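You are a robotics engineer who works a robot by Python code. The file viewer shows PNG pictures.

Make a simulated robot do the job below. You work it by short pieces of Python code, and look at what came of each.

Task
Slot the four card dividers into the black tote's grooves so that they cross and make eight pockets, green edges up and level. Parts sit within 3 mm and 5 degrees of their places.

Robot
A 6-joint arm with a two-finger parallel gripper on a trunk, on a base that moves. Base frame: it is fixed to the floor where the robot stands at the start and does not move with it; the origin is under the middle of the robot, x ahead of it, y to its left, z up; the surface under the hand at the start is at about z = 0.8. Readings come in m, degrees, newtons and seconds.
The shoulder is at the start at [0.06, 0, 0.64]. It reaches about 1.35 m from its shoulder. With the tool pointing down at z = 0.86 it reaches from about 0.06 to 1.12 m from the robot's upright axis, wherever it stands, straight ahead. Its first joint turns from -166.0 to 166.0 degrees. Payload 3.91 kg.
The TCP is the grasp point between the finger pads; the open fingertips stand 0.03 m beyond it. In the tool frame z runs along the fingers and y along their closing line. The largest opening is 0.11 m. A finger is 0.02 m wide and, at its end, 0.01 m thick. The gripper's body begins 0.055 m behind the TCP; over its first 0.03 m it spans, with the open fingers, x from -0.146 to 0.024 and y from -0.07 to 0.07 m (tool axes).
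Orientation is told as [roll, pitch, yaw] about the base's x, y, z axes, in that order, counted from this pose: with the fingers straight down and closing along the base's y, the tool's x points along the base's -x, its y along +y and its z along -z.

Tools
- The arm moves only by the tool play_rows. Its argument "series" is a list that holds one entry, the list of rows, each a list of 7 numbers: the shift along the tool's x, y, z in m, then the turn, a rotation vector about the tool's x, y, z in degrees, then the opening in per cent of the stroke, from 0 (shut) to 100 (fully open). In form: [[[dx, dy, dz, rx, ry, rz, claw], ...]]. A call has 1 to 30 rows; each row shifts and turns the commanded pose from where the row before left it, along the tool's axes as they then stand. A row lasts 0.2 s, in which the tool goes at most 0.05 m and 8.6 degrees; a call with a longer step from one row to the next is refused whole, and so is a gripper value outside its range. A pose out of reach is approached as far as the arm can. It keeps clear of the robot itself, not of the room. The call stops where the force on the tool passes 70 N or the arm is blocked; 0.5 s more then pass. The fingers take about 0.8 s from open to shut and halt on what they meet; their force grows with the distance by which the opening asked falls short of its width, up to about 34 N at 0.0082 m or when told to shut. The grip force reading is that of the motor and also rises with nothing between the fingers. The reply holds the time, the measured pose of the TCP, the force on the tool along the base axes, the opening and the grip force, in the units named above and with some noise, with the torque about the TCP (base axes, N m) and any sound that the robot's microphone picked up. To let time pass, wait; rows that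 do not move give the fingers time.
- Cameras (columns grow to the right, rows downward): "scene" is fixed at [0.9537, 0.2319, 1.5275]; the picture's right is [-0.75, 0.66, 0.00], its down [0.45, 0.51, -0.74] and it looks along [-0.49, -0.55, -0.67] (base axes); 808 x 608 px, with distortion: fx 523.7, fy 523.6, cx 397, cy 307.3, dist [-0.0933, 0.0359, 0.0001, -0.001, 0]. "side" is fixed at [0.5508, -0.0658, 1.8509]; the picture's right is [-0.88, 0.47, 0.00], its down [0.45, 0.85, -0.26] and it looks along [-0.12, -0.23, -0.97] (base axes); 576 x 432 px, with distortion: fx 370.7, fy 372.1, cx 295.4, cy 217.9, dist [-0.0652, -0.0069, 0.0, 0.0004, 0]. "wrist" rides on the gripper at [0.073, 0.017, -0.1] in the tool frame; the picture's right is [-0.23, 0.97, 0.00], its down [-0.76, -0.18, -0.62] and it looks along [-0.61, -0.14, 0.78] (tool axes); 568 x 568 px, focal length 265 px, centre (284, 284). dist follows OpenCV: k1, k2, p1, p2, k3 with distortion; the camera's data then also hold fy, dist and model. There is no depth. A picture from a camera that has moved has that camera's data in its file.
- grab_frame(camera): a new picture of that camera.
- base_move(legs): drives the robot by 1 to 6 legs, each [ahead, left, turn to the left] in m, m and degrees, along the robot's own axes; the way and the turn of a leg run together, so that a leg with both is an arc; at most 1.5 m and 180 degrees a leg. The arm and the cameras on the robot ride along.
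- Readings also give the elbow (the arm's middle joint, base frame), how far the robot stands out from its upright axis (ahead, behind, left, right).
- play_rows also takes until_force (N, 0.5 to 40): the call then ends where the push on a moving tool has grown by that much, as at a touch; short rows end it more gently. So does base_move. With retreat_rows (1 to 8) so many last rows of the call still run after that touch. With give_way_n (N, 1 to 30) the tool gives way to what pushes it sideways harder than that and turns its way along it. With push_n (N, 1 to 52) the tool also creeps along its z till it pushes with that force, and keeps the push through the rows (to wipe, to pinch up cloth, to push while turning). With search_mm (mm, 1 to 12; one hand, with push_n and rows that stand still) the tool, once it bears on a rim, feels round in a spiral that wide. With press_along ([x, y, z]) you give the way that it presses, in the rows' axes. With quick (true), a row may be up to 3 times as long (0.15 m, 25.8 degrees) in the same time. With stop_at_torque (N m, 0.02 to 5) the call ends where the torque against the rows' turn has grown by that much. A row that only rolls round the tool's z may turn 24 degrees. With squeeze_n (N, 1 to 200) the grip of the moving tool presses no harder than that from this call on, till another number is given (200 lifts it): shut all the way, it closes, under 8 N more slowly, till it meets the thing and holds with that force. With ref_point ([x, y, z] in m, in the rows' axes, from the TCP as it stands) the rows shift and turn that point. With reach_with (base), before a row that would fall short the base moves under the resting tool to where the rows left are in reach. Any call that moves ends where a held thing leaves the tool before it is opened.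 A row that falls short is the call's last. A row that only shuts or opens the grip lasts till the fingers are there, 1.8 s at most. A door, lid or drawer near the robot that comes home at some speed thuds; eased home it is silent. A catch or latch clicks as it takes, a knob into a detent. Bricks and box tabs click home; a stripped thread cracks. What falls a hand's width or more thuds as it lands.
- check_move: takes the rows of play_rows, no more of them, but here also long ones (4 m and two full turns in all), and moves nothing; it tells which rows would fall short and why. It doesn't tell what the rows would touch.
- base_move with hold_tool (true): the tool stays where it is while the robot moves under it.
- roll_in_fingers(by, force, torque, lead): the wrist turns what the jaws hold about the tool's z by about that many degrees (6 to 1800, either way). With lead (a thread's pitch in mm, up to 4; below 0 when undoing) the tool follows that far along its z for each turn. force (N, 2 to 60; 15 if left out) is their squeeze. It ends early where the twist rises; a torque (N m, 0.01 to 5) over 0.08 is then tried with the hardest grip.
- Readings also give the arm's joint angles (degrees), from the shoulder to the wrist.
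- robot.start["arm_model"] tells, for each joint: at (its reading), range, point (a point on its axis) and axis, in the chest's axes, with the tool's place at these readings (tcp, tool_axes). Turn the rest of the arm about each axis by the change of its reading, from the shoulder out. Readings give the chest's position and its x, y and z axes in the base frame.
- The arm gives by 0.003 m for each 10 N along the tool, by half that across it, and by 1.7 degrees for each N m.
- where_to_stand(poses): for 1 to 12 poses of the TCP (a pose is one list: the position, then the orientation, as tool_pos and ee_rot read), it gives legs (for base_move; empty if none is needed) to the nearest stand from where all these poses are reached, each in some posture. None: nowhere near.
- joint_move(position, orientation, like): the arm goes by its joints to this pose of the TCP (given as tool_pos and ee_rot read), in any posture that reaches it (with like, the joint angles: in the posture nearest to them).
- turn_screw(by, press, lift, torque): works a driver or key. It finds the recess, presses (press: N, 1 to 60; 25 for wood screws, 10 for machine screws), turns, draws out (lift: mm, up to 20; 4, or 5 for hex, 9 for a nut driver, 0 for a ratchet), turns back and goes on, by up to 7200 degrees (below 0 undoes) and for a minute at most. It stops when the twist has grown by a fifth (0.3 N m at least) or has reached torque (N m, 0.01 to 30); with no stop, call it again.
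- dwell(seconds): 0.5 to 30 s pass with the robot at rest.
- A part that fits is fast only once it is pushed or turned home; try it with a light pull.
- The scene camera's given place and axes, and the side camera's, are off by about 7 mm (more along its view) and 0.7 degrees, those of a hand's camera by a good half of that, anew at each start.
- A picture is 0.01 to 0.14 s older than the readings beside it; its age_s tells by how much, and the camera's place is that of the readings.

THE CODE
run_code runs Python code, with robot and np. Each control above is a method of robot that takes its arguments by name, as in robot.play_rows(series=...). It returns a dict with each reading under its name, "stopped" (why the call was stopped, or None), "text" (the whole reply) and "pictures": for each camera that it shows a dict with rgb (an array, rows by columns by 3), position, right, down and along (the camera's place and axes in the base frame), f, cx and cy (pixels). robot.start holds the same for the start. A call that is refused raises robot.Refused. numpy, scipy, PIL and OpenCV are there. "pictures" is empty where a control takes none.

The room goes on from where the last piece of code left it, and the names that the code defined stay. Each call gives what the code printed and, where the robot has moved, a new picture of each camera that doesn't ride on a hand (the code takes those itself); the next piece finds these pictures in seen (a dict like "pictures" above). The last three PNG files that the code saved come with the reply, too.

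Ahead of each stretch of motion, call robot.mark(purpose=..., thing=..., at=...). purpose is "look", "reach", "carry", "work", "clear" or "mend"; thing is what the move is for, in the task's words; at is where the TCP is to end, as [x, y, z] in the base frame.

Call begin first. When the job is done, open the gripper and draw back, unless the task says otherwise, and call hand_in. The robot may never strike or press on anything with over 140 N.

Request:
begin()

```text
The code runs in /workdir/runs/start0.
t: 0.0
tool_pos: [0.2259, -0.5495, 1.1598]
ee_rot: [0.0, 0.2, 0.0]
force: [-0.2, 0.4, 0.5]
torque: [0.01, 0.01, 0.0]
width: 0.1099
grasp_force: 0.0
joint angles: [73.3, -0.8, 0.0, 81.5, 0.0, 99.1, -73.2]
elbow: [0.0691, -0.0376, 1.2354]
robot x, y, heading: [0.0003, 0.001, -0.1]
stands out: [0.374, 0.305, 0.305, 0.619]
chest position: [0.0619, 0.0004, 0.6389]
chest axes: [[1.0, 0.0, -0.0015], [0.0, 1.0, 0.0019], [0.0015, -0.0019, 1.0]]
at 0 s; pictures: scene, side
```

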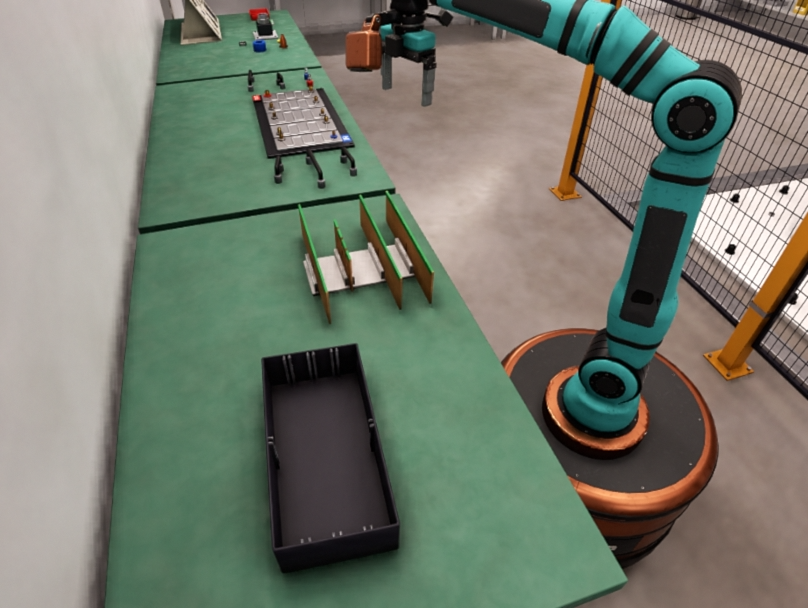

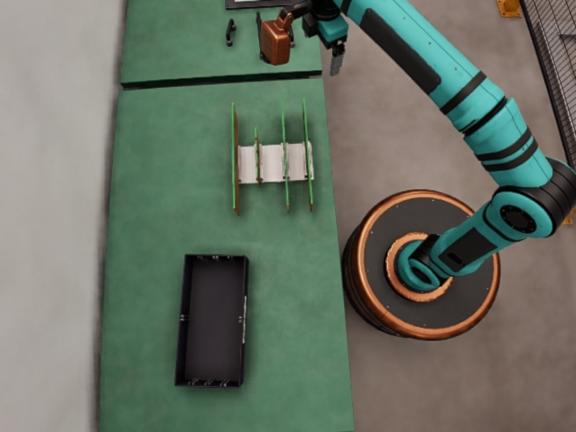

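```python
import cv2, json
from PIL import Image
print(robot.start.keys())
print(robot.start['arm_model'])
for k,p in robot.start['pictures'].items():
    print(k,{a:b for a,b in p.items() if a!='rgb'})
P0=robot.start['pictures']
def crop(p,box,s,name):
    im=p['rgb'] if isinstance(p,dict) else p
    x0,y0,x1,y1=box
    c=cv2.resize(im[y0:y1,x0:x1],None,fx=s,fy=s,interpolation=cv2.INTER_CUBIC)
    Image.fromarray(c).save(name)
crop(P0['scene'],(280,180,450,340),6,'a.png')
crop(P0['scene'],(240,330,420,590),4,'b.png')
w=robot.grab_frame(camera='wrist')
print(w.keys(), w['text'])
Image.fromarray(w['pictures']['wrist']['rgb']).save('c.png')
print({a:b for a,b in w['pictures']['wrist'].items() if a!='rgb'})
```

```text
dict_keys(['stopped', 'text', 't', 'tool_pos', 'ee_rot', 'force', 'torque', 'width', 'grasp_force', 'joint angles', 'elbow', 'robot x, y, heading', 'stands out', 'chest position', 'chest axes', 'pictures', 'arm_model'])
{'at': [73.25, -0.76, 0.0, 81.51, 0.0, 99.15, -73.24], 'range': [[-164.0, 164.0], [-84.0, 118.0], [0.0, 0.0], [2.0, 147.0], [-164.0, 164.0], [-115.0, 115.0], [-172.0, 172.0]], 'point': [[-0.0007, 0.0009, -0.1494], [-0.001, 0.0012, 0.0006], [-0.0019, 0.0038, 0.1784], [0.0092, -0.0345, 0.5941], [0.0567, -0.1927, 0.6682], [0.1625, -0.5443, 0.7288], [0.1626, -0.5445, 0.6588]], 'axis': [[0.0015, -0.0019, -1.0], [0.9576, 0.2882, 0.0009], [0.0, 0.0, 0.0], [0.9576, 0.2882, 0.0009], [0.2842, -0.9449, 0.1628], [0.9576, 0.2881, 0.0009], [0.002, -0.0034, -1.0]], 'slides': [False, False, False, False, False, False, False], 'tcp': [0.1629, -0.545, 0.5238], 'tool_axes': [[-1.0, 0.0002, -0.002], [0.0002, 1.0, -0.0034], [0.002, -0.0034, -1.0]]}
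scene {'position': array([0.9537, 0.2319, 1.5275]), 'right': array([-0.7506,  0.6607,  0.    ]), 'down': array([ 0.4452,  0.5058, -0.7389]), 'along': array([-0.4882, -0.5547, -0.6738]), 'f': 523.7, 'cx': 397.0, 'cy': 307.3, 'fy': 523.6, 'dist': array([-0.0933,  0.0359,  0.0001, -0.001 ,  0.    ]), 'model': 'radial', 'age_s': 0.044}
wrist {'position': array([ 0.1558, -0.532 ,  1.2595]), 'right': array([2.284e-01, 9.736e-01, 2.000e-04]), 'down': array([ 0.7615, -0.1788,  0.623 ]), 'along': array([ 0.6065, -0.1422, -0.7823]), 'f': 265.1, 'cx': 284.0, 'cy': 284.0, 'age_s': 0.03}
side {'position': array([ 0.5508, -0.0658,  1.8509]), 'right': array([-0.883 ,  0.4693,  0.    ]), 'down': array([ 0.4536,  0.8535, -0.2563]), 'along': array([-0.1203, -0.2263, -0.9666]), 'f': 370.7, 'cx': 295.4, 'cy': 217.9, 'fy': 372.1, 'dist': array([-0.0652, -0.0069,  0.    ,  0.0004,  0.    ]), 'model': 'radial', 'age_s': 0.044}
dict_keys(['stopped', 'text', 'taken', 'pictures']) taken
{'position': array([ 0.1558, -0.532 ,  1.2595]), 'right': array([2.284e-01, 9.736e-01, 2.000e-04]), 'down': array([ 0.7615, -0.1788,  0.623 ]), 'along': array([ 0.6065, -0.1422, -0.7823]), 'f': 265.1, 'cx': 284.0, 'cy': 284.0, 'age_s': 0.03}
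at 0 s; pictures: a.png, b.png, c.png
```

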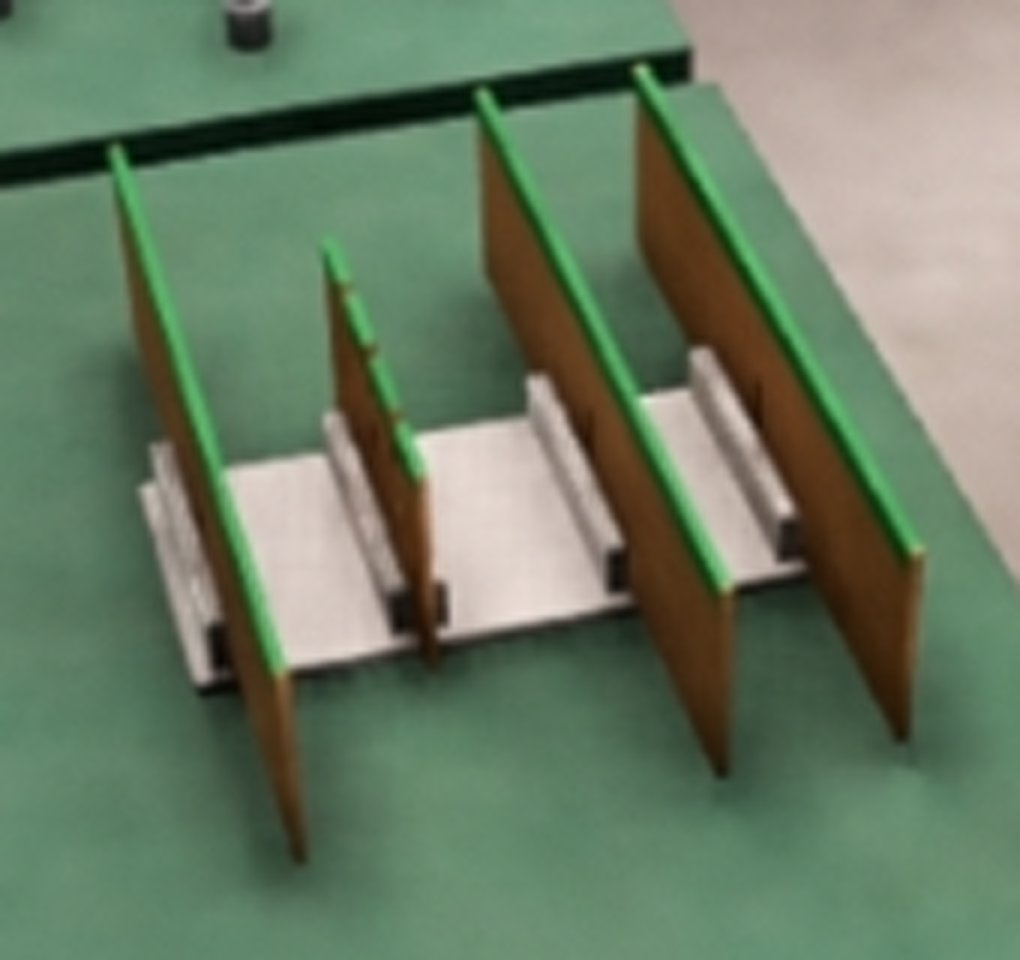

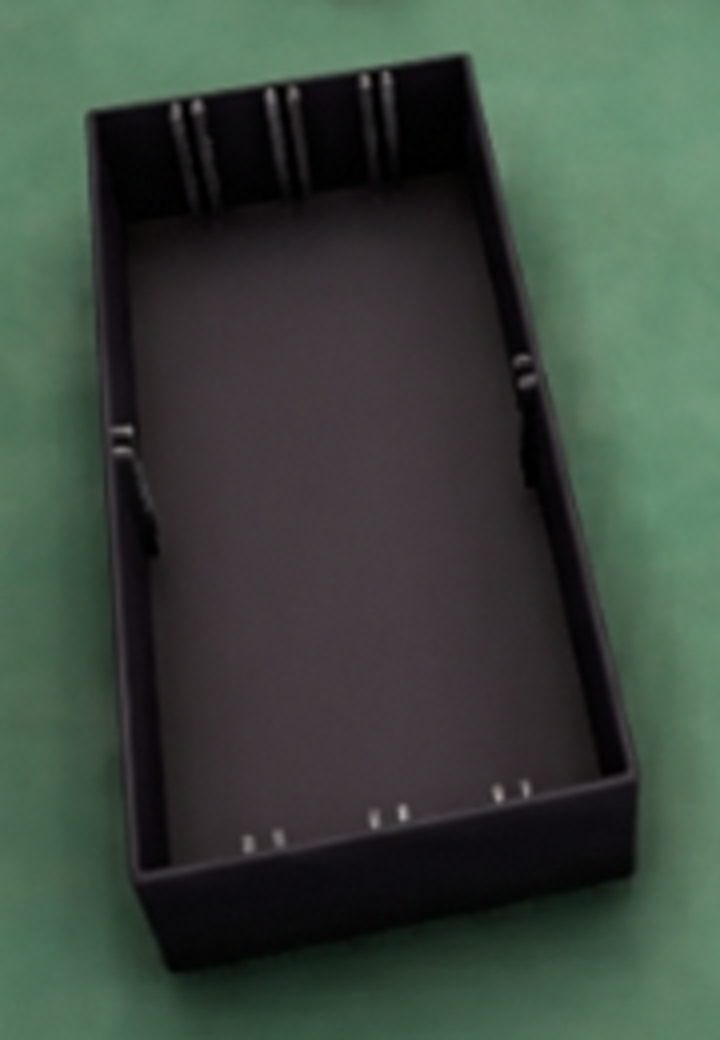

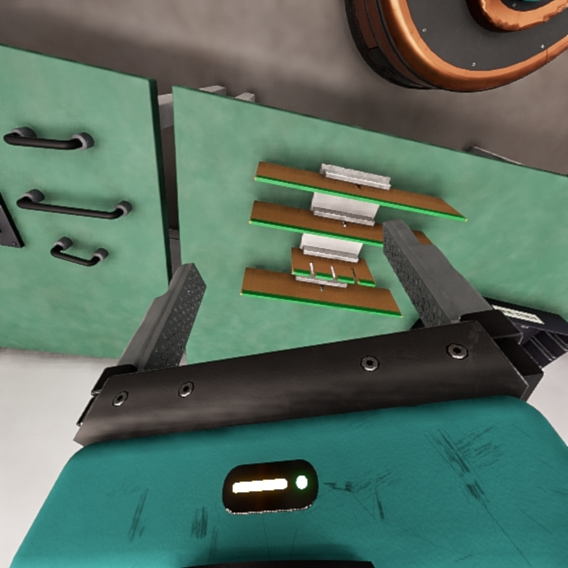

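```python
W0=w['pictures']['wrist']
crop(W0,(225,145,485,335),5,'a.png')
crop(P0['side'],(215,85,335,225),8,'b.png')
crop(P0['side'],(160,240,265,400),7,'c.png')
```

```text
at 0 s; pictures: a.png, b.png, c.png
```

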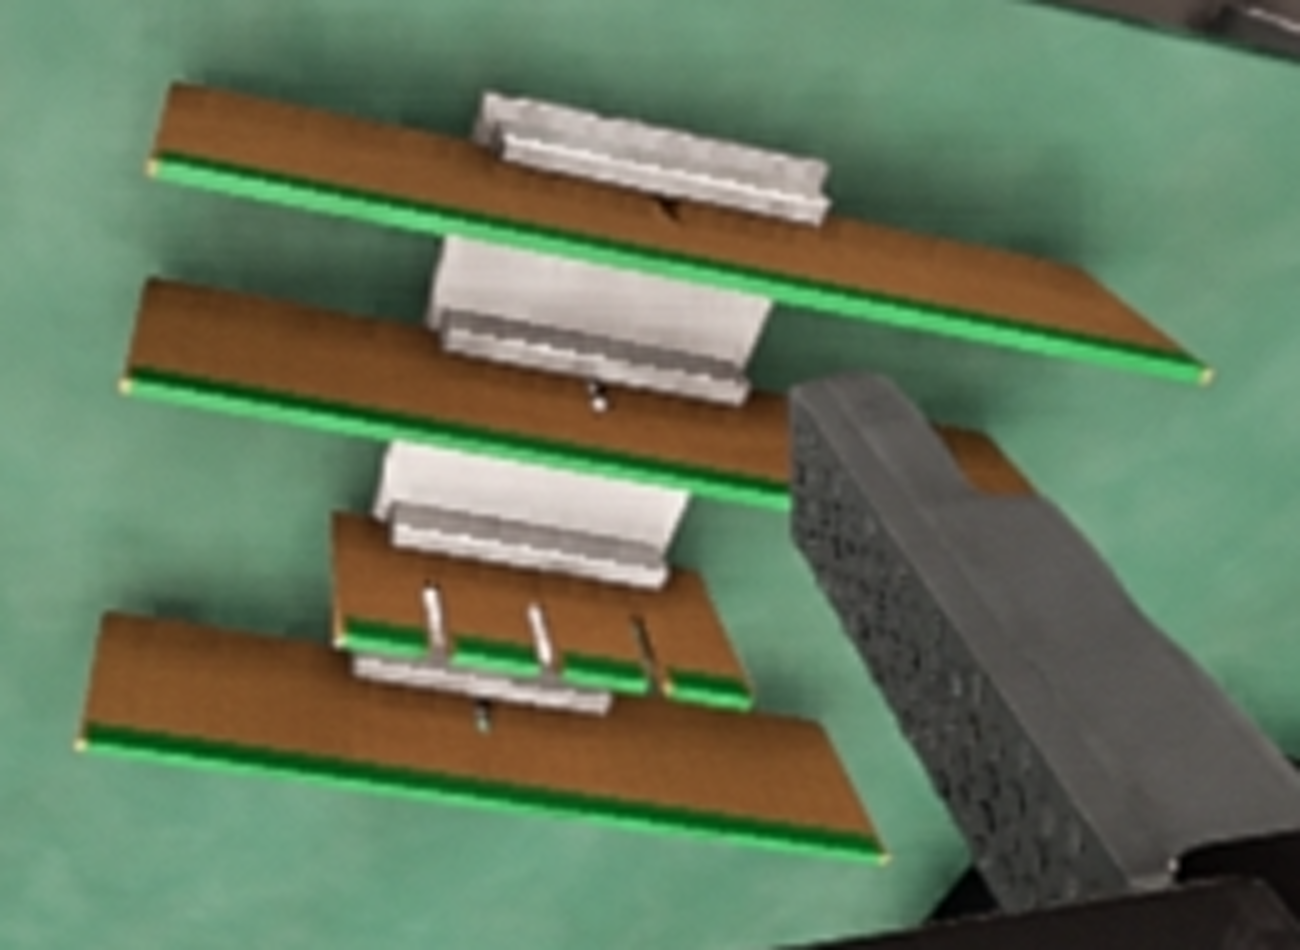

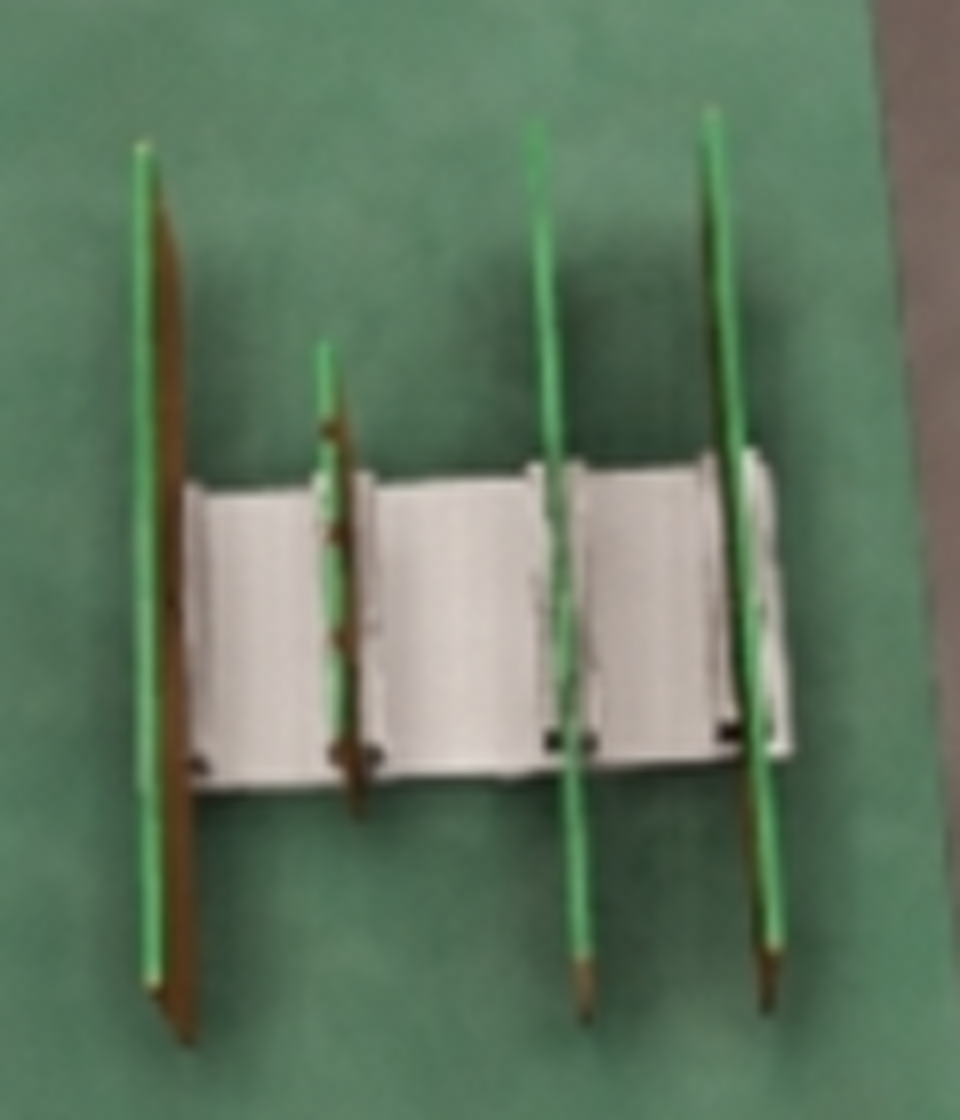

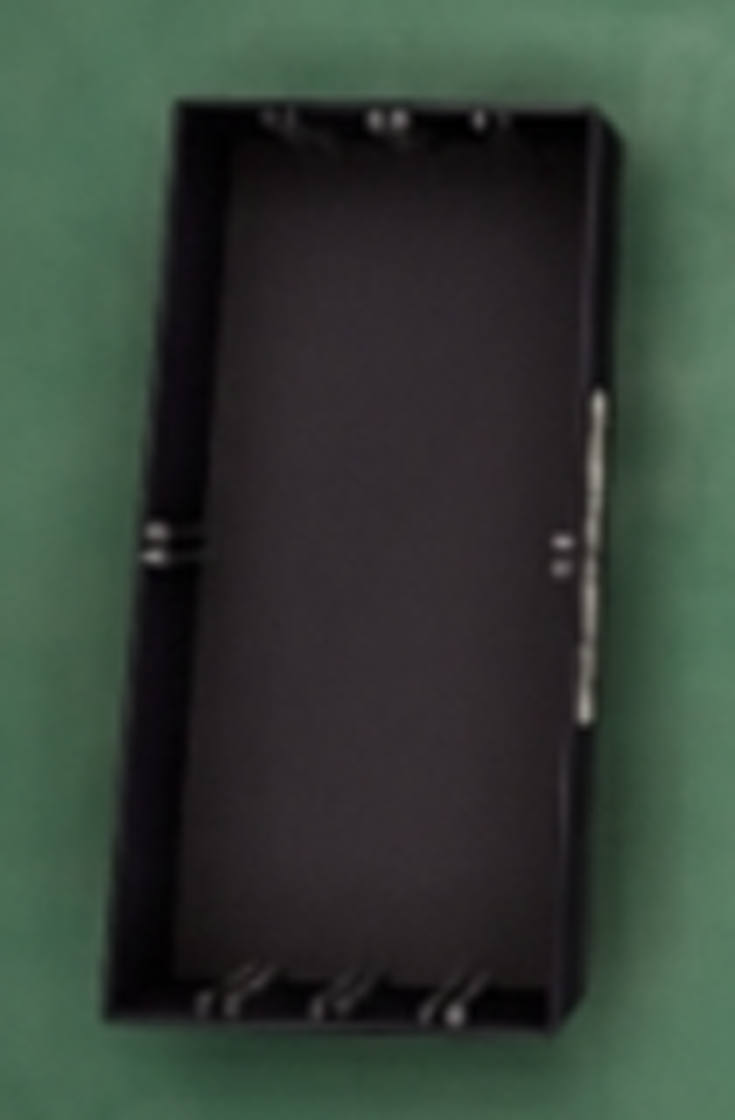

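```python
from scipy.spatial.transform import Rotation as Rot
from scipy.optimize import least_squares
np.set_printoptions(precision=4,suppress=True,linewidth=150)
def camR(p):
    R=np.array([p['right'],p['down'],p['along']],float)
    U,_,Vt=np.linalg.svd(R); return U@Vt
def proj(p,X):
    X=np.atleast_2d(X); c=(X-p['position'])@camR(p).T
    x=c[:,0]/c[:,2]; y=c[:,1]/c[:,2]
    if 'dist' in p:
        k1,k2,p1,p2,k3=p['dist']; r2=x*x+y*y; d=1+k1*r2+k2*r2*r2+k3*r2**3
        x,y=x*d+2*p1*x*y+p2*(r2+2*x*x), y*d+p1*(r2+2*y*y)+2*p2*x*y
    return np.c_[p['f']*x+p['cx'],p.get('fy',p['f'])*y+p['cy']]
def ray(p,uv):
    K=np.array([[p['f'],0,p['cx']],[0,p.get('fy',p['f']),p['cy']],[0,0,1.]])
    n=cv2.undistortPoints(np.array([[uv]],float),K,np.array(p.get('dist',np.zeros(5)),float))[0,0]
    d=camR(p).T@np.array([n[0],n[1],1]); return d/np.linalg.norm(d)
def onz(p,uv,z):
    d=ray(p,uv); return p['position']+d*(z-p['position'][2])/d[2]
def tri(obs):
    A=np.zeros((3,3));b=np.zeros(3)
    for p,uv in obs:
        d=ray(p,uv);M=np.eye(3)-np.outer(d,d);A+=M;b+=M@p['position']
    X=np.linalg.solve(A,b)
    return X,[ (proj(p,X)[0]-uv).round(1) for p,uv in obs]
S0,D0=P0['scene'],P0['side']
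sc=lambda x,y:(280+x/6,180+y/6); sd=lambda x,y:(215+x/8,85+y/8); wr=lambda x,y:(225+x/5,145+y/5)
sc2=lambda x,y:(240+x/4,330+y/4); sd2=lambda x,y:(160+x/7,240+y/7)
OBS={
'A_far':[('S',sc(640,67)),('D',sd(711,110)),('W0',wr(153,168))],
'A_near':[('S',sc(916,549)),('D',sd(774,948)),('W0',wr(1208,376))],
'B_far':[('S',sc(482,91)),('D',sd(536,122)),('W0',wr(125,386))],
'B_near':[('S',sc(726,587)),('D',sd(582,957))],
'S_far':[('S',sc(328,243)),('D',sd(324,343)),('W0',wr(340,640))],
'S_near':[('S',sc(419,476)),('D',sd(338,742)),('W0',wr(752,704))],
'C_far':[('S',sc(114,147)),('D',sd(143,145)),('W0',wr(81,745))],
'C_near':[('S',sc(279,670)),('D',sd(152,987)),('W0',wr(886,859))],
'A_nb':[('S',sc(903,741)),('D',sd(766,1012)),('W0',wr(1078,267))],
'B_nb':[('S',sc(722,776)),('D',sd(586,1022))],
'C_nb':[('S',sc(300,863)),('D',sd(187,1045)),('W0',wr(820,722))],
'S_nb':[('S',sc(433,668)),('D',sd(358,818)),('W0',wr(697,573))],
'T_fl':[('S',sc2(88,113)),('D',sd2(176,101))],
'T_fr':[('S',sc2(470,55)),('D',sd2(598,107))],
'T_nr':[('S',sc2(637,777)),('D',sd2(556,1031))],
'T_nl':[('S',sc2(135,880)),('D',sd2(104,1021))],
'G_l':[('S',sc2(122,440)),('D',sd2(156,543))],
'G_r':[('S',sc2(525,371)),('D',sd2(562,555))],
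'G_f2':[('S',sc2(282,91)),('D',sd2(388,120))],
}
CAM={'S':S0,'D':D0,'W0':W0}
X={}
for k,o in OBS.items():
    X[k],r=tri([(CAM[c],uv) for c,uv in o]); print(k,X[k],r)
for n in 'ABSC':
    d=X[n+'_near']-X[n+'_far']; print(n,np.linalg.norm(d),np.degrees(np.arctan2(d[1],d[0])),(X[n+'_near']+X[n+'_far'])/2)
for a,b in [('T_fl','T_fr'),('T_nl','T_nr'),('T_fl','T_nl'),('T_fr','T_nr')]:
    d=X[b]-X[a]; print(a,b,np.linalg.norm(d),np.degrees(np.arctan2(d[1],d[0])))
```

```text
A_far [ 0.2506 -0.593   0.9071] [array([ 2.9, -0.1]), array([-2.4, -0. ]), array([-0.9, -0.4])]
A_near [ 0.3788 -0.3097  0.9005] [array([2.8, 1.1]), array([-2.4, -1.5]), array([ 1.7, -0.7])]
B_far [ 0.308  -0.6192  0.9063] [array([3.1, 0.2]), array([-2.2, -0.2]), array([-0.9,  0.2])]
B_near [ 0.4376 -0.3342  0.9029] [array([3.1, 0.5]), array([-2.1, -0.8])]
S_far [ 0.4135 -0.5777  0.9022] [array([2.8, 0.4]), array([-1.9, -0.3]), array([-0.4,  0.1])]
S_near [ 0.4749 -0.443   0.9013] [array([3.3, 1.3]), array([-2. , -1.3]), array([0.3, 0.5])]
C_far [ 0.4372 -0.6782  0.9052] [array([3.5, 0.9]), array([-1.9, -0. ]), array([-1.4,  1.1])]
C_near [ 0.5672 -0.3941  0.9004] [array([3.1, 1.8]), array([-1.5, -1.4]), array([0.2, 0.9])]
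A_nb [ 0.378  -0.3102  0.8177] [array([3. , 0.9]), array([-2.3, -1.3]), array([ 0.9, -0.4])]
B_nb [ 0.4379 -0.3347  0.8221] [array([3.1, 0.5]), array([-2. , -0.8])]
C_nb [ 0.5668 -0.3952  0.8183] [array([3.1, 1.3]), array([-1.3, -0.9]), array([-0.3,  0.9])]
S_nb [ 0.4747 -0.4435  0.819 ] [array([3. , 0.9]), array([-1.7, -0.8]), array([-0.2,  0.5])]
T_fl [ 0.7374 -0.3426  0.8896] [array([2.6, 0.5]), array([-1.6, -0.4])]
T_fr [ 0.5973 -0.2671  0.8869] [array([2.6, 0.5]), array([-1.6, -0.6])]
T_nr [0.7535 0.0161 0.8892] [array([3.8, 0.7]), array([-1.8, -0.8])]
T_nl [ 0.8915 -0.0581  0.8939] [array([3.1, 0.5]), array([-1.5, -0.4])]
G_l [ 0.8097 -0.1985  0.8889] [array([2.9, 0.5]), array([-1.6, -0.4])]
G_r [ 0.681  -0.1276  0.8869] [array([3.4, 0.6]), array([-1.9, -0.7])]
G_f2 [ 0.6697 -0.2993  0.8898] [array([3.1, 0.6]), array([-1.9, -0.6])]
A 0.3110717049158751 65.65205995739356 [ 0.3147 -0.4514  0.9038]
B 0.31310163614717573 65.54988664709738 [ 0.3728 -0.4767  0.9046]
S 0.14804602167481823 65.52220681331804 [ 0.4442 -0.5104  0.9017]
C 0.3124753104710362 65.40420163482759 [ 0.5022 -0.5362  0.9028]
T_fl T_fr 0.15915326367679525 151.66511599619727
T_nl T_nr 0.15675435864214304 151.7374892351885
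T_fl T_nl 0.32357926295230466 61.55411741345919
T_fr T_nr 0.32337383535030495 61.12023122252126
at 0 s; pictures: none, as the robot has not moved
```

```python
def grab(cam,n=6):
    ims=[];
    for i in range(n):
        p=robot.grab_frame(camera=cam)['pictures'][cam]; ims.append(p)
    q=dict(ims[-1]); q['f32']=np.mean([p['rgb'].astype(np.float32) for p in ims],0); q['rgb']=q['f32'].round().astype(np.uint8)
    for k in ['position','right','down','along']: q[k]=np.mean([p[k] for p in ims],0)
    q['spread']=np.std([p['position'] for p in ims],0)
    return q
S0=grab('scene',10);D0=grab('side',10);W0=grab('wrist',10)
print(W0['position'],W0['spread'])
R0=np.diag([-1.,1,-1])
def toolR(rpy): return Rot.from_euler('xyz',rpy,degrees=True).as_matrix()@R0
st=robot.start
Rt=toolR(st['ee_rot']); 
print(st['tool_pos'],st['ee_rot'])
print(Rt.T@(W0['position']-np.array(st['tool_pos'])), camR(W0)@Rt)
def draw(p,pts,box,s,name,gamma=1.0,lines=()):
    x0,y0,x1,y1=box
    im=p['f32'] if 'f32' in p else p['rgb'].astype(np.float32)
    c=cv2.resize(im[y0:y1,x0:x1],None,fx=s,fy=s,interpolation=cv2.INTER_CUBIC)
    c=np.ascontiguousarray((255*(np.clip(c,0,255)/255)**gamma).astype(np.uint8))
    f=lambda u:(int(round(((u[0]-x0)*s-.5)*16)),int(round(((u[1]-y0)*s-.5)*16)))
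    for u in pts: cv2.circle(c,f(u),32,(255,0,0),-1,cv2.LINE_AA,4)
    for a,b in lines: cv2.line(c,f(a),f(b),(255,255,0),1,cv2.LINE_AA,4)
    if name: Image.fromarray(c).save(name)
    return c
pts=np.array([[sx*.01,sy*y,.03] for sx in(-1,1) for sy in(-1,1) for y in (.055,.065)])
uv=proj(W0,pts@Rt.T+st['tool_pos'])
draw(W0,uv,(110,240,240,390),7,'a.png',0.7)
draw(W0,uv,(360,200,510,350),7,'b.png',0.7)
draw(S0,[],(255,335,385,475),8,'c.png',0.55)
```

```text
[ 0.1558 -0.532   1.2595] [0. 0. 0.]
[0.2259, -0.5495, 1.1598] [0.0, 0.2, 0.0]
[ 0.0704  0.0175 -0.0995] [[-0.2284  0.9736 -0.001 ]
 [-0.7594 -0.1788 -0.6256]
 [-0.6093 -0.1422  0.7801]]
at 0 s; pictures: a.png, b.png, c.png
```

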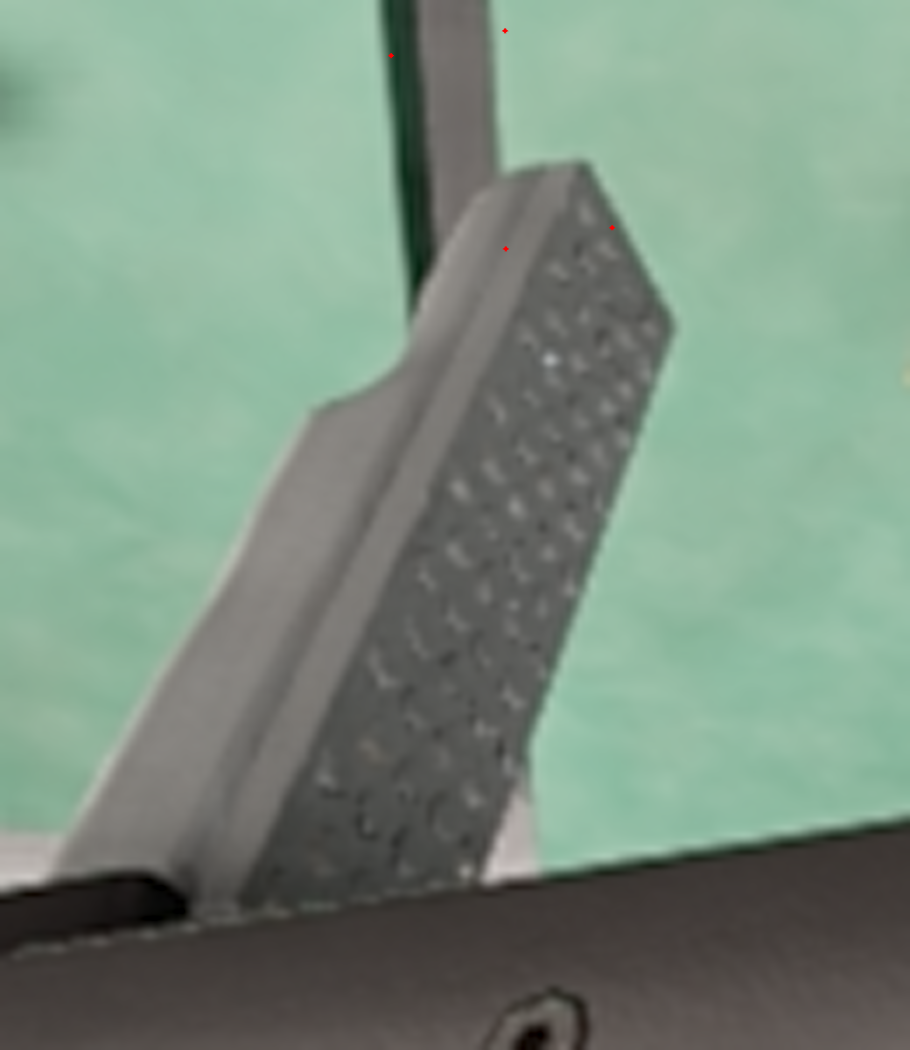

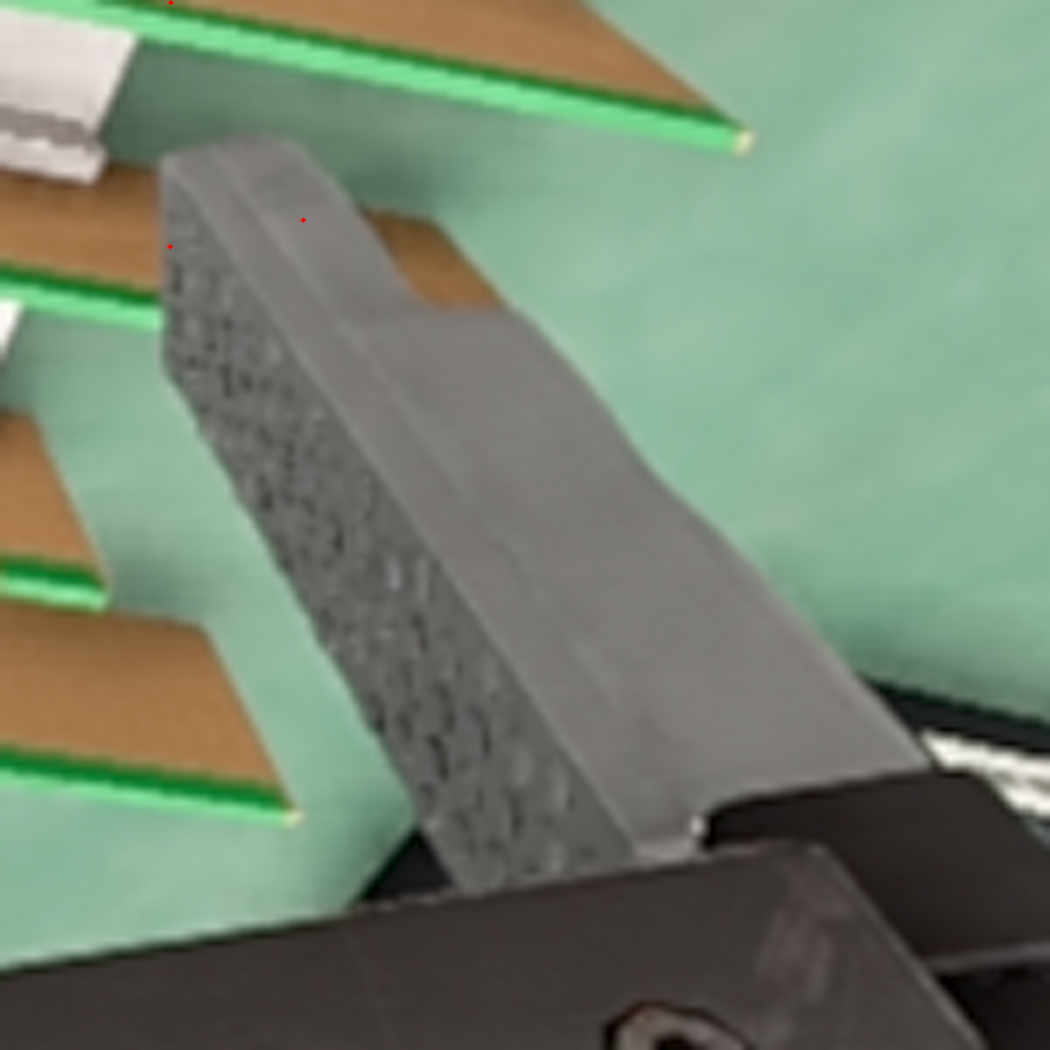

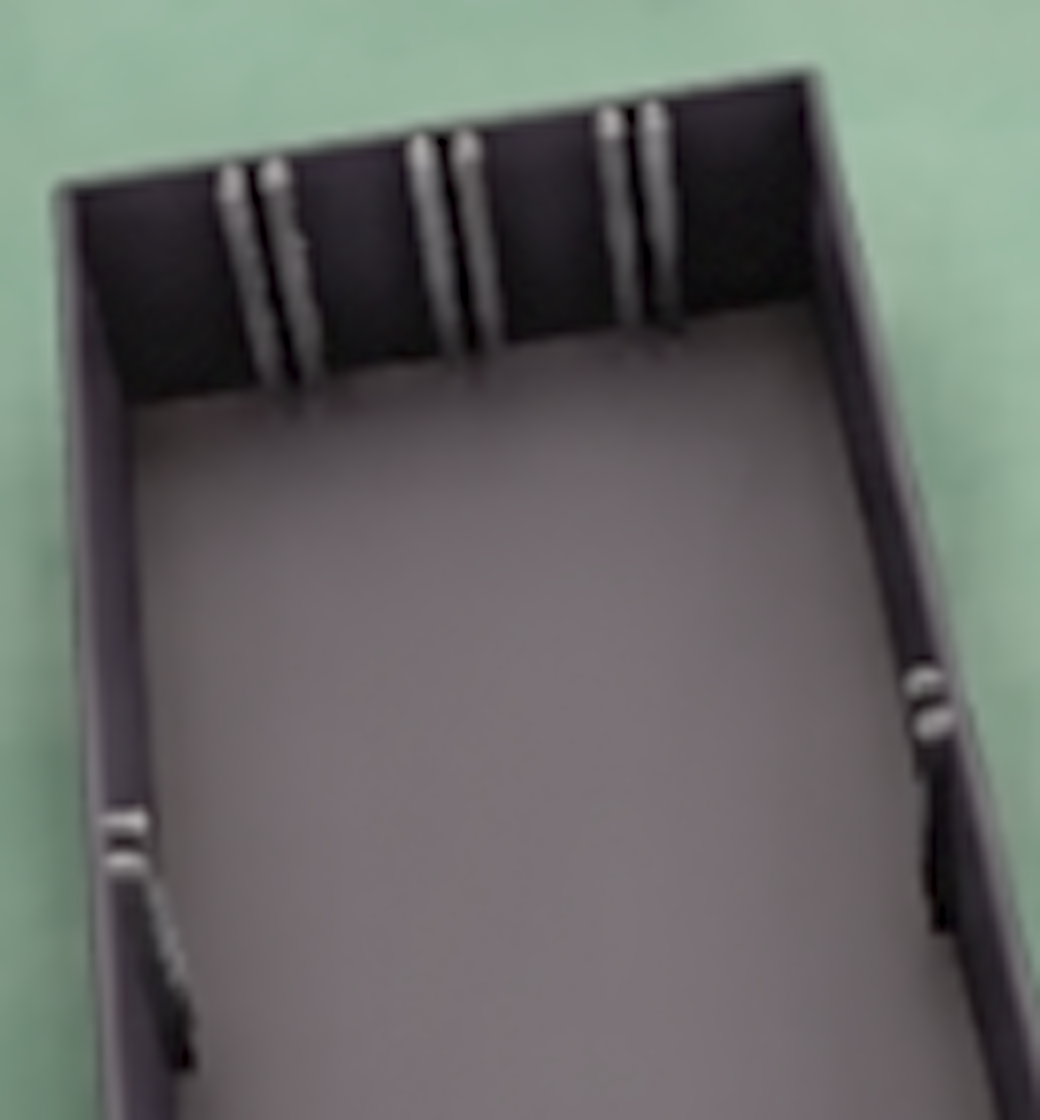

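```python
tp=np.array(st['tool_pos'])
def toolray(p,uv,Rt,tp): return Rt.T@(p['position']-tp), Rt.T@ray(p,uv)
for uv,y in [((110+585/7,240+160/7),-.055),((110+677/7,240+325/7),-.055),((360+160/7,200+157/7),.055),((360+165/7,200+365/7),.055)]:
    o,d=toolray(W0,uv,Rt,tp); print(o+d*(y-o[1])/d[1])
P=pts@Rt.T+tp
draw(S0,proj(S0,np.r_[P,[tp]]),(335,0,465,130),8,'a.png',0.7)
draw(D0,proj(D0,np.r_[P,[tp]]),(255,0,365,100),9,'b.png',0.7)
```

```text
[-0.0038 -0.055   0.0314]
[-0.0227 -0.055   0.0319]
[-0.0036  0.055   0.0327]
[-0.022   0.055   0.0314]
at 0 s; pictures: a.png, b.png
```

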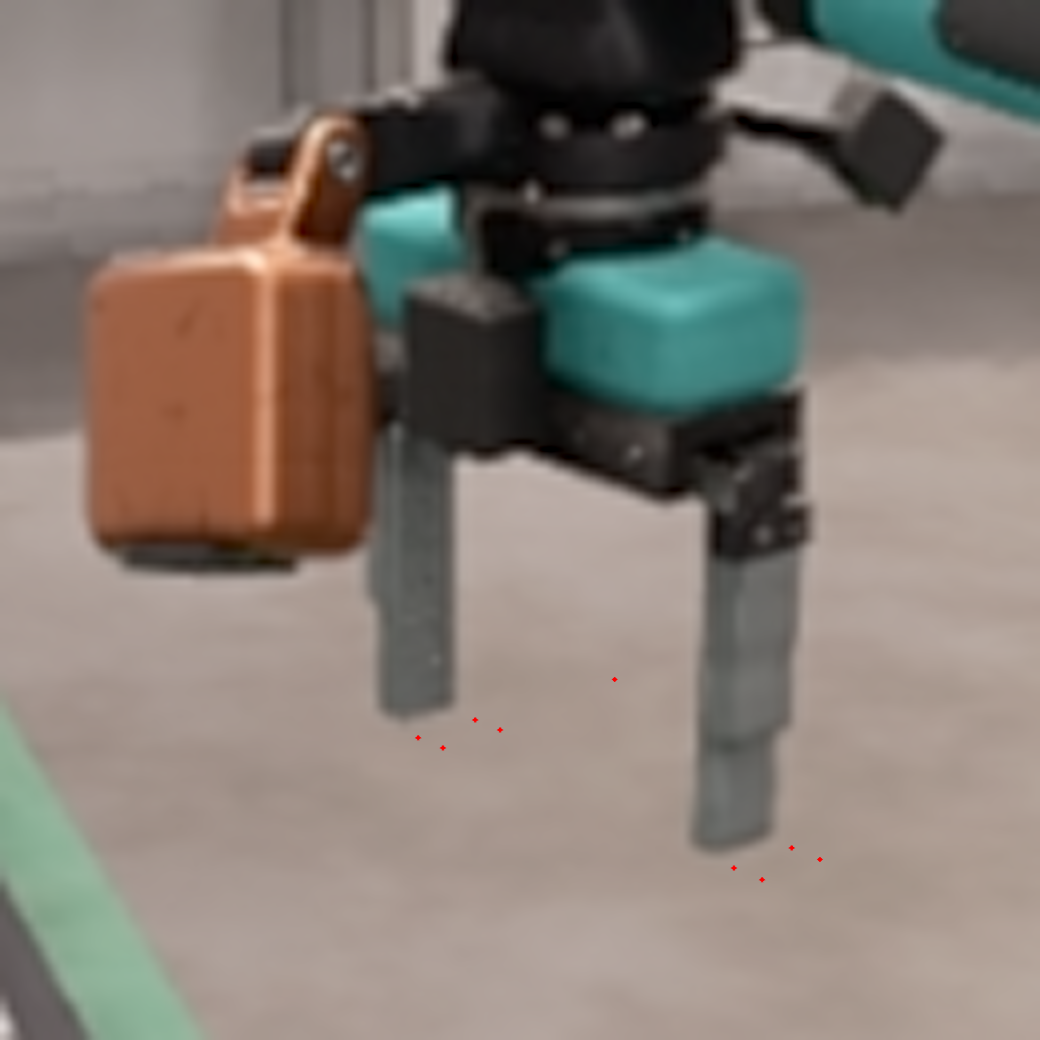

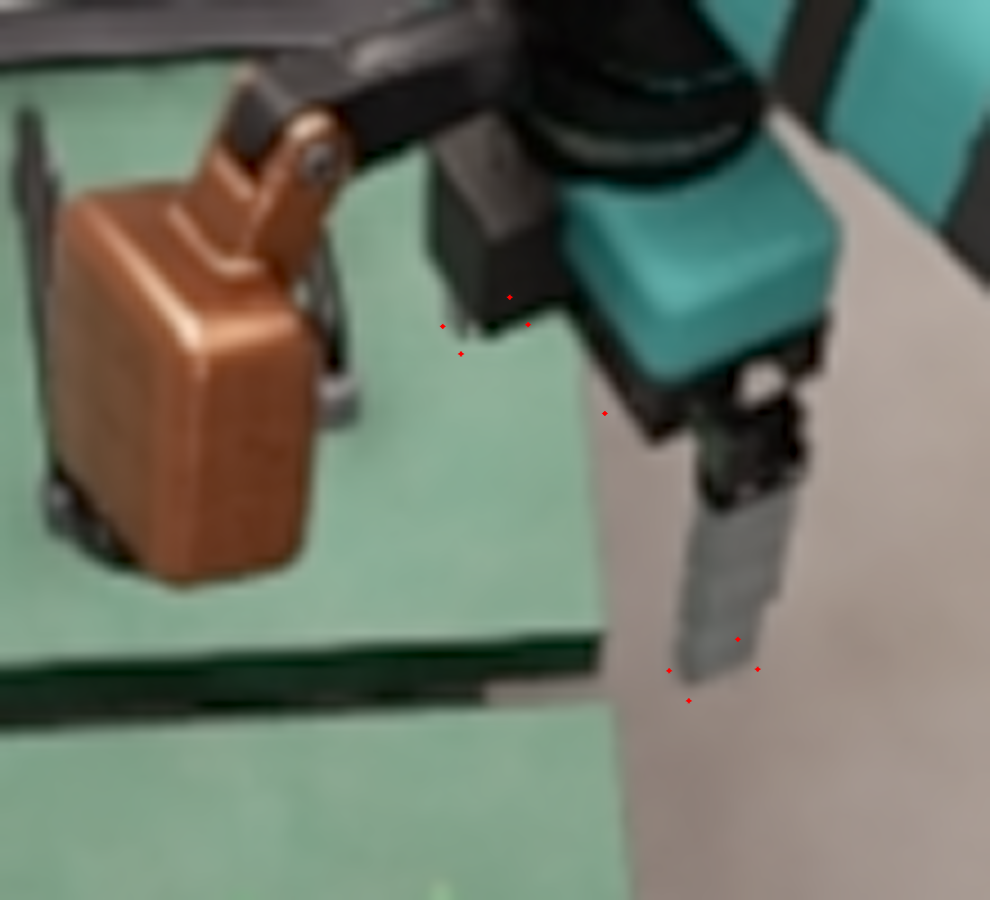

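```python
def corr(p,d):
    # d: 3 shift (camera axes), 3 rotvec (camera axes, rad)
    R=camR(p); q=dict(p); q['position']=p['position']+R.T@d[:3]
    Rn=(R.T@Rot.from_rotvec(d[3:6]).as_matrix()).T
    q['right'],q['down'],q['along']=Rn; return q
CAM={'S':S0,'D':D0,'W0':W0}
POSE={'W0':(Rt,tp)}
# tool-fixed points: (view, pose key, tool point, uv)
TOBS=[('W0','W0',(.0095,-.055,.03),(110+585/7,240+160/7)),('W0','W0',(-.0095,-.055,.03),(110+677/7,240+325/7)),
('W0','W0',(.0095,.055,.03),(360+160/7,200+157/7)),('W0','W0',(-.0095,.055,.03),(360+165/7,200+365/7)),
('S','W0',(-.01,.055,.03),(335+692/8,843/8)),('S','W0',(.01,-.055,.03),(335+455/8,704/8)),
('D','W0',(-.01,.065,.03),(255+690/9,688/9))]
def BA(OBS,TOBS,fx_sig=0.001,verbose=True,extra=None):
    keys=list(OBS); X0=np.array([tri([(CAM[c],uv) for c,uv in OBS[k]])[0] for k in keys])
    def cams(v): return {c:corr(p,v[{'S':0,'D':6,'W':12}[c[0]]:][:6]) for c,p in CAM.items()}
    sig=np.r_[[.007,.007,.012],[np.radians(.7)]*3]; sig=np.r_[sig,sig,sig*.6,fx_sig,.001]
    def res(v,det=False):
        C=cams(v); Xs=v[20:].reshape(-1,3); r=[v[:20]/sig]; D=[]
        for k,x in zip(keys,Xs):
            for c,uv in OBS[k]:
                e=proj(C[c],x)[0]-uv; r.append(e/.4); D.append((k,c,e))
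        for c,pk,t,uv in TOBS:
            R,p=POSE[pk]; e=proj(C[c],R@(np.array(t)+[v[18],0,v[19]])+p)[0]-uv; r.append(e/.7); D.append(('tool',c,e))
        if extra: r.append(extra(dict(zip(keys,Xs))))
        return D if det else np.concatenate(r)
    s=least_squares(res,np.r_[np.zeros(20),X0.ravel()],x_scale=0.01)
    v=s.x
    if verbose:
        for i,n in enumerate('SDW'): print(n,v[6*i:6*i+3]*1000,np.degrees(v[6*i+3:6*i+6]))
        print('finger',v[18:20]*1000,'cost',s.cost)
        print([(k,c,e.round(1).tolist()) for k,c,e in res(v,True) if abs(e).max()>.7])
    return dict(zip(keys,v[20:].reshape(-1,3))),cams(v),v
def report(X):
    for n in 'ABSC':
        d=X[n+'_near']-X[n+'_far']; print(n,round(np.linalg.norm(d),4),round(np.degrees(np.arctan2(d[1],d[0])),2),(X[n+'_near']+X[n+'_far'])/2,'dz',d[2].round(4),'h',X[n+'_near']-X[n+'_nb'])
    for a,b in [('T_fl','T_fr'),('T_nl','T_nr'),('T_fl','T_nl'),('T_fr','T_nr'),('G_l','G_r')]:
        d=X[b]-X[a]; print(a,b,round(np.linalg.norm(d),4),round(np.degrees(np.arctan2(d[1],d[0])),2),(X[a]+X[b])/2)
def lev(X):
    z=np.array([X[n+e][2] for n in 'ABSC' for e in('_near','_far')]); t=np.array([X['T_'+e][2] for e in('fl','fr','nl','nr')])
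    return np.r_[z-z.mean(),t-t.mean()]/.0005
for fs in (.001,.02):
    X,C,v=BA(OBS,TOBS,fs,extra=lev); report(X)
```

```text
S [ 1.9898  3.3501 -3.4665] [-0.2259  0.5374 -0.2222]
D [ 0.9086 -2.5899  8.0818] [-0.1205 -0.0477 -0.1231]
W [-3.0862 -8.2318 -9.249 ] [-0.015  0.063  0.35 ]
finger [-0.5382 -0.2281] cost 16.171093768470143
[('S_far', 'S', [-0.4, -0.8])]
A 0.3168 65.52 [ 0.3085 -0.4496  0.8943] dz -0.0001 h [0.0012 0.0001 0.0838]
B 0.317 65.55 [ 0.367  -0.4761  0.8942] dz -0.0002 h [0.0004 0.0007 0.0828]
S 0.1501 65.47 [ 0.4398 -0.5088  0.894 ] dz 0.0004 h [ 0.0005 -0.      0.0837]
C 0.3173 65.49 [ 0.4981 -0.5354  0.8943] dz -0.0001 h [0.0006 0.0006 0.0832]
T_fl T_fr 0.1611 151.19 [ 0.663  -0.3042  0.8757]
T_nl T_nr 0.1595 151.32 [ 0.8203 -0.0188  0.8757]
T_fl T_nl 0.3261 61.27 [ 0.8119 -0.2001  0.8758]
T_fr T_nr 0.3258 60.99 [ 0.6714 -0.123   0.8756]
G_l G_r 0.1489 150.99 [ 0.7418 -0.162   0.8739]
S [-1.5499  4.8867 -4.6544] [-0.2749  0.395  -0.2295]
D [-2.8048 -0.3937  9.8021] [-0.146  -0.2366 -0.1879]
W [-1.1486 -1.9626 -3.9416] [-0.0607  0.0721  0.2945]
finger [-9.0583 -0.1256] cost 13.738852291028406
[('S_far', 'S', [-0.4, -0.8])]
A 0.3159 65.6 [ 0.3167 -0.4499  0.8951] dz -0.0001 h [0.0011 0.0002 0.0836]
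B 0.316 65.64 [ 0.375  -0.4763  0.895 ] dz -0.0001 h [0.0002 0.0008 0.0826]
S 0.1497 65.57 [ 0.4477 -0.5088  0.8948] dz 0.0004 h [0.0004 0.     0.0834]
C 0.3164 65.59 [ 0.5058 -0.5354  0.8951] dz -0.0 h [0.0004 0.0006 0.0829]
T_fl T_fr 0.1607 151.24 [ 0.6698 -0.3045  0.8768]
T_nl T_nr 0.1591 151.41 [ 0.8262 -0.0196  0.8768]
T_fl T_nl 0.3252 61.37 [ 0.8182 -0.2004  0.8769]
T_fr T_nr 0.3248 61.1 [ 0.6779 -0.1237  0.8767]
G_l G_r 0.1485 151.1 [ 0.7482 -0.1625  0.8751]
at 0 s; pictures: none, as the robot has not moved
```

```python
from scipy.spatial.transform import Slerp
LOG=[]
last=dict(st); claw=100.
def cur(): return toolR(last['ee_rot']),np.array(last['tool_pos'])
CMD=[toolR(st['ee_rot']),np.array(st['tool_pos'])]
def rows_from(poses,start=None):
    R,p=start or CMD; rows=[]
    for Rn,pn,c in poses:
        rows.append([*(R.T@(pn-p)),*Rot.from_matrix(R.T@Rn).as_rotvec(degrees=True),float(c)]); R,p=Rn,pn
    return [[float(x) for x in r] for r in rows]
def line(Rn,pn,c,n,ease=True,start=None,c0=None):
    R,p=start or CMD; c0=claw if c0 is None else c0
    sl=Slerp([0,1],Rot.from_matrix([R,Rn])); out=[]
    for i in range(1,n+1):
        s=i/n; s=s*s*(3-2*s) if ease else s
        out.append((sl(s).as_matrix(),p+(np.array(pn)-p)*s,c0+(c-c0)*s))
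    return out
def show(r):
    print({k:r[k] for k in r if k in('t','stopped','tool_pos','ee_rot','force','torque','width','grasp_force','joint angles') or 'sound' in k or 'mean' in k})
def play(poses,**kw):
    global last,claw
    r=robot.play_rows(series=[rows_from(poses)],**kw)
    last=r; claw=poses[-1][2]; LOG.append(r)
    if r['stopped']: CMD[:]=cur(); print(r['text'])
    else: CMD[:]=poses[-1][:2]; show(r)
    return r
Ry=lambda y: toolR([0,0,y])
tgt=[0.443,-0.509,1.02]
ps=line(Ry(65.5),tgt,40,13)
print(robot.check_move(series=[rows_from(ps)])['text'])
robot.mark(purpose='reach',thing='short card divider',at=[0.443,-0.509,0.90])
r=play(ps); print(r['text']); print(r['pictures'].keys())
def snap(k,n=6):
    CAM['W'+k]=grab('wrist',n);CAM['S'+k]=grab('scene',n);CAM['D'+k]=grab('side',n);POSE['W'+k]=cur()
    R,p=cur(); W=CAM['W'+k]; print('cam in tool',R.T@(W['position']-p),(camR(W)@R).ravel(),W['spread'])
snap('1')
draw(CAM['W1'],[],(0,0,568,568),2,'a.png',0.8)
```

```text
every row is in reach
{'stopped': None, 't': 3.9, 'tool_pos': [0.4427, -0.51, 1.0222], 'ee_rot': [0.1, -0.3, 65.3], 'force': [-0.5, 0.5, 0.3], 'torque': [-0.02, -0.05, 0.02], 'width': 0.045, 'grasp_force': 0.1, 'joint angles': [53.3, 3.8, 0.0, 90.8, 0.2, 85.4, -118.5]}
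t: 3.9
tool_pos: [0.4427, -0.51, 1.0222]
ee_rot: [0.1, -0.3, 65.3]
force: [-0.5, 0.5, 0.3]
torque: [-0.02, -0.05, 0.02]
width: 0.045
grasp_force: 0.1
joint angles: [53.3, 3.8, 0.0, 90.8, 0.2, 85.4, -118.5]
elbow: [0.1123, -0.0681, 1.2278]
joints allow a turn about the tool's z of: [290.0, -50.0]
robot x, y, heading: [0.0003, 0.001, -0.1]
stands out: [0.524, 0.305, 0.305, 0.596]
chest position: [0.0624, 0.0004, 0.6388]
chest axes: [[1.0, 0.0, -0.0024], [0.0, 1.0, 0.0019], [0.0024, -0.0019, 1.0]]
dict_keys([])
cam in tool [ 0.0719  0.0156 -0.1012] [-0.2288  0.9735  0.0011 -0.762  -0.1784 -0.6225 -0.6058 -0.1432  0.7826] [0. 0. 0.]
at 4 s; pictures: scene, side, a.png
```

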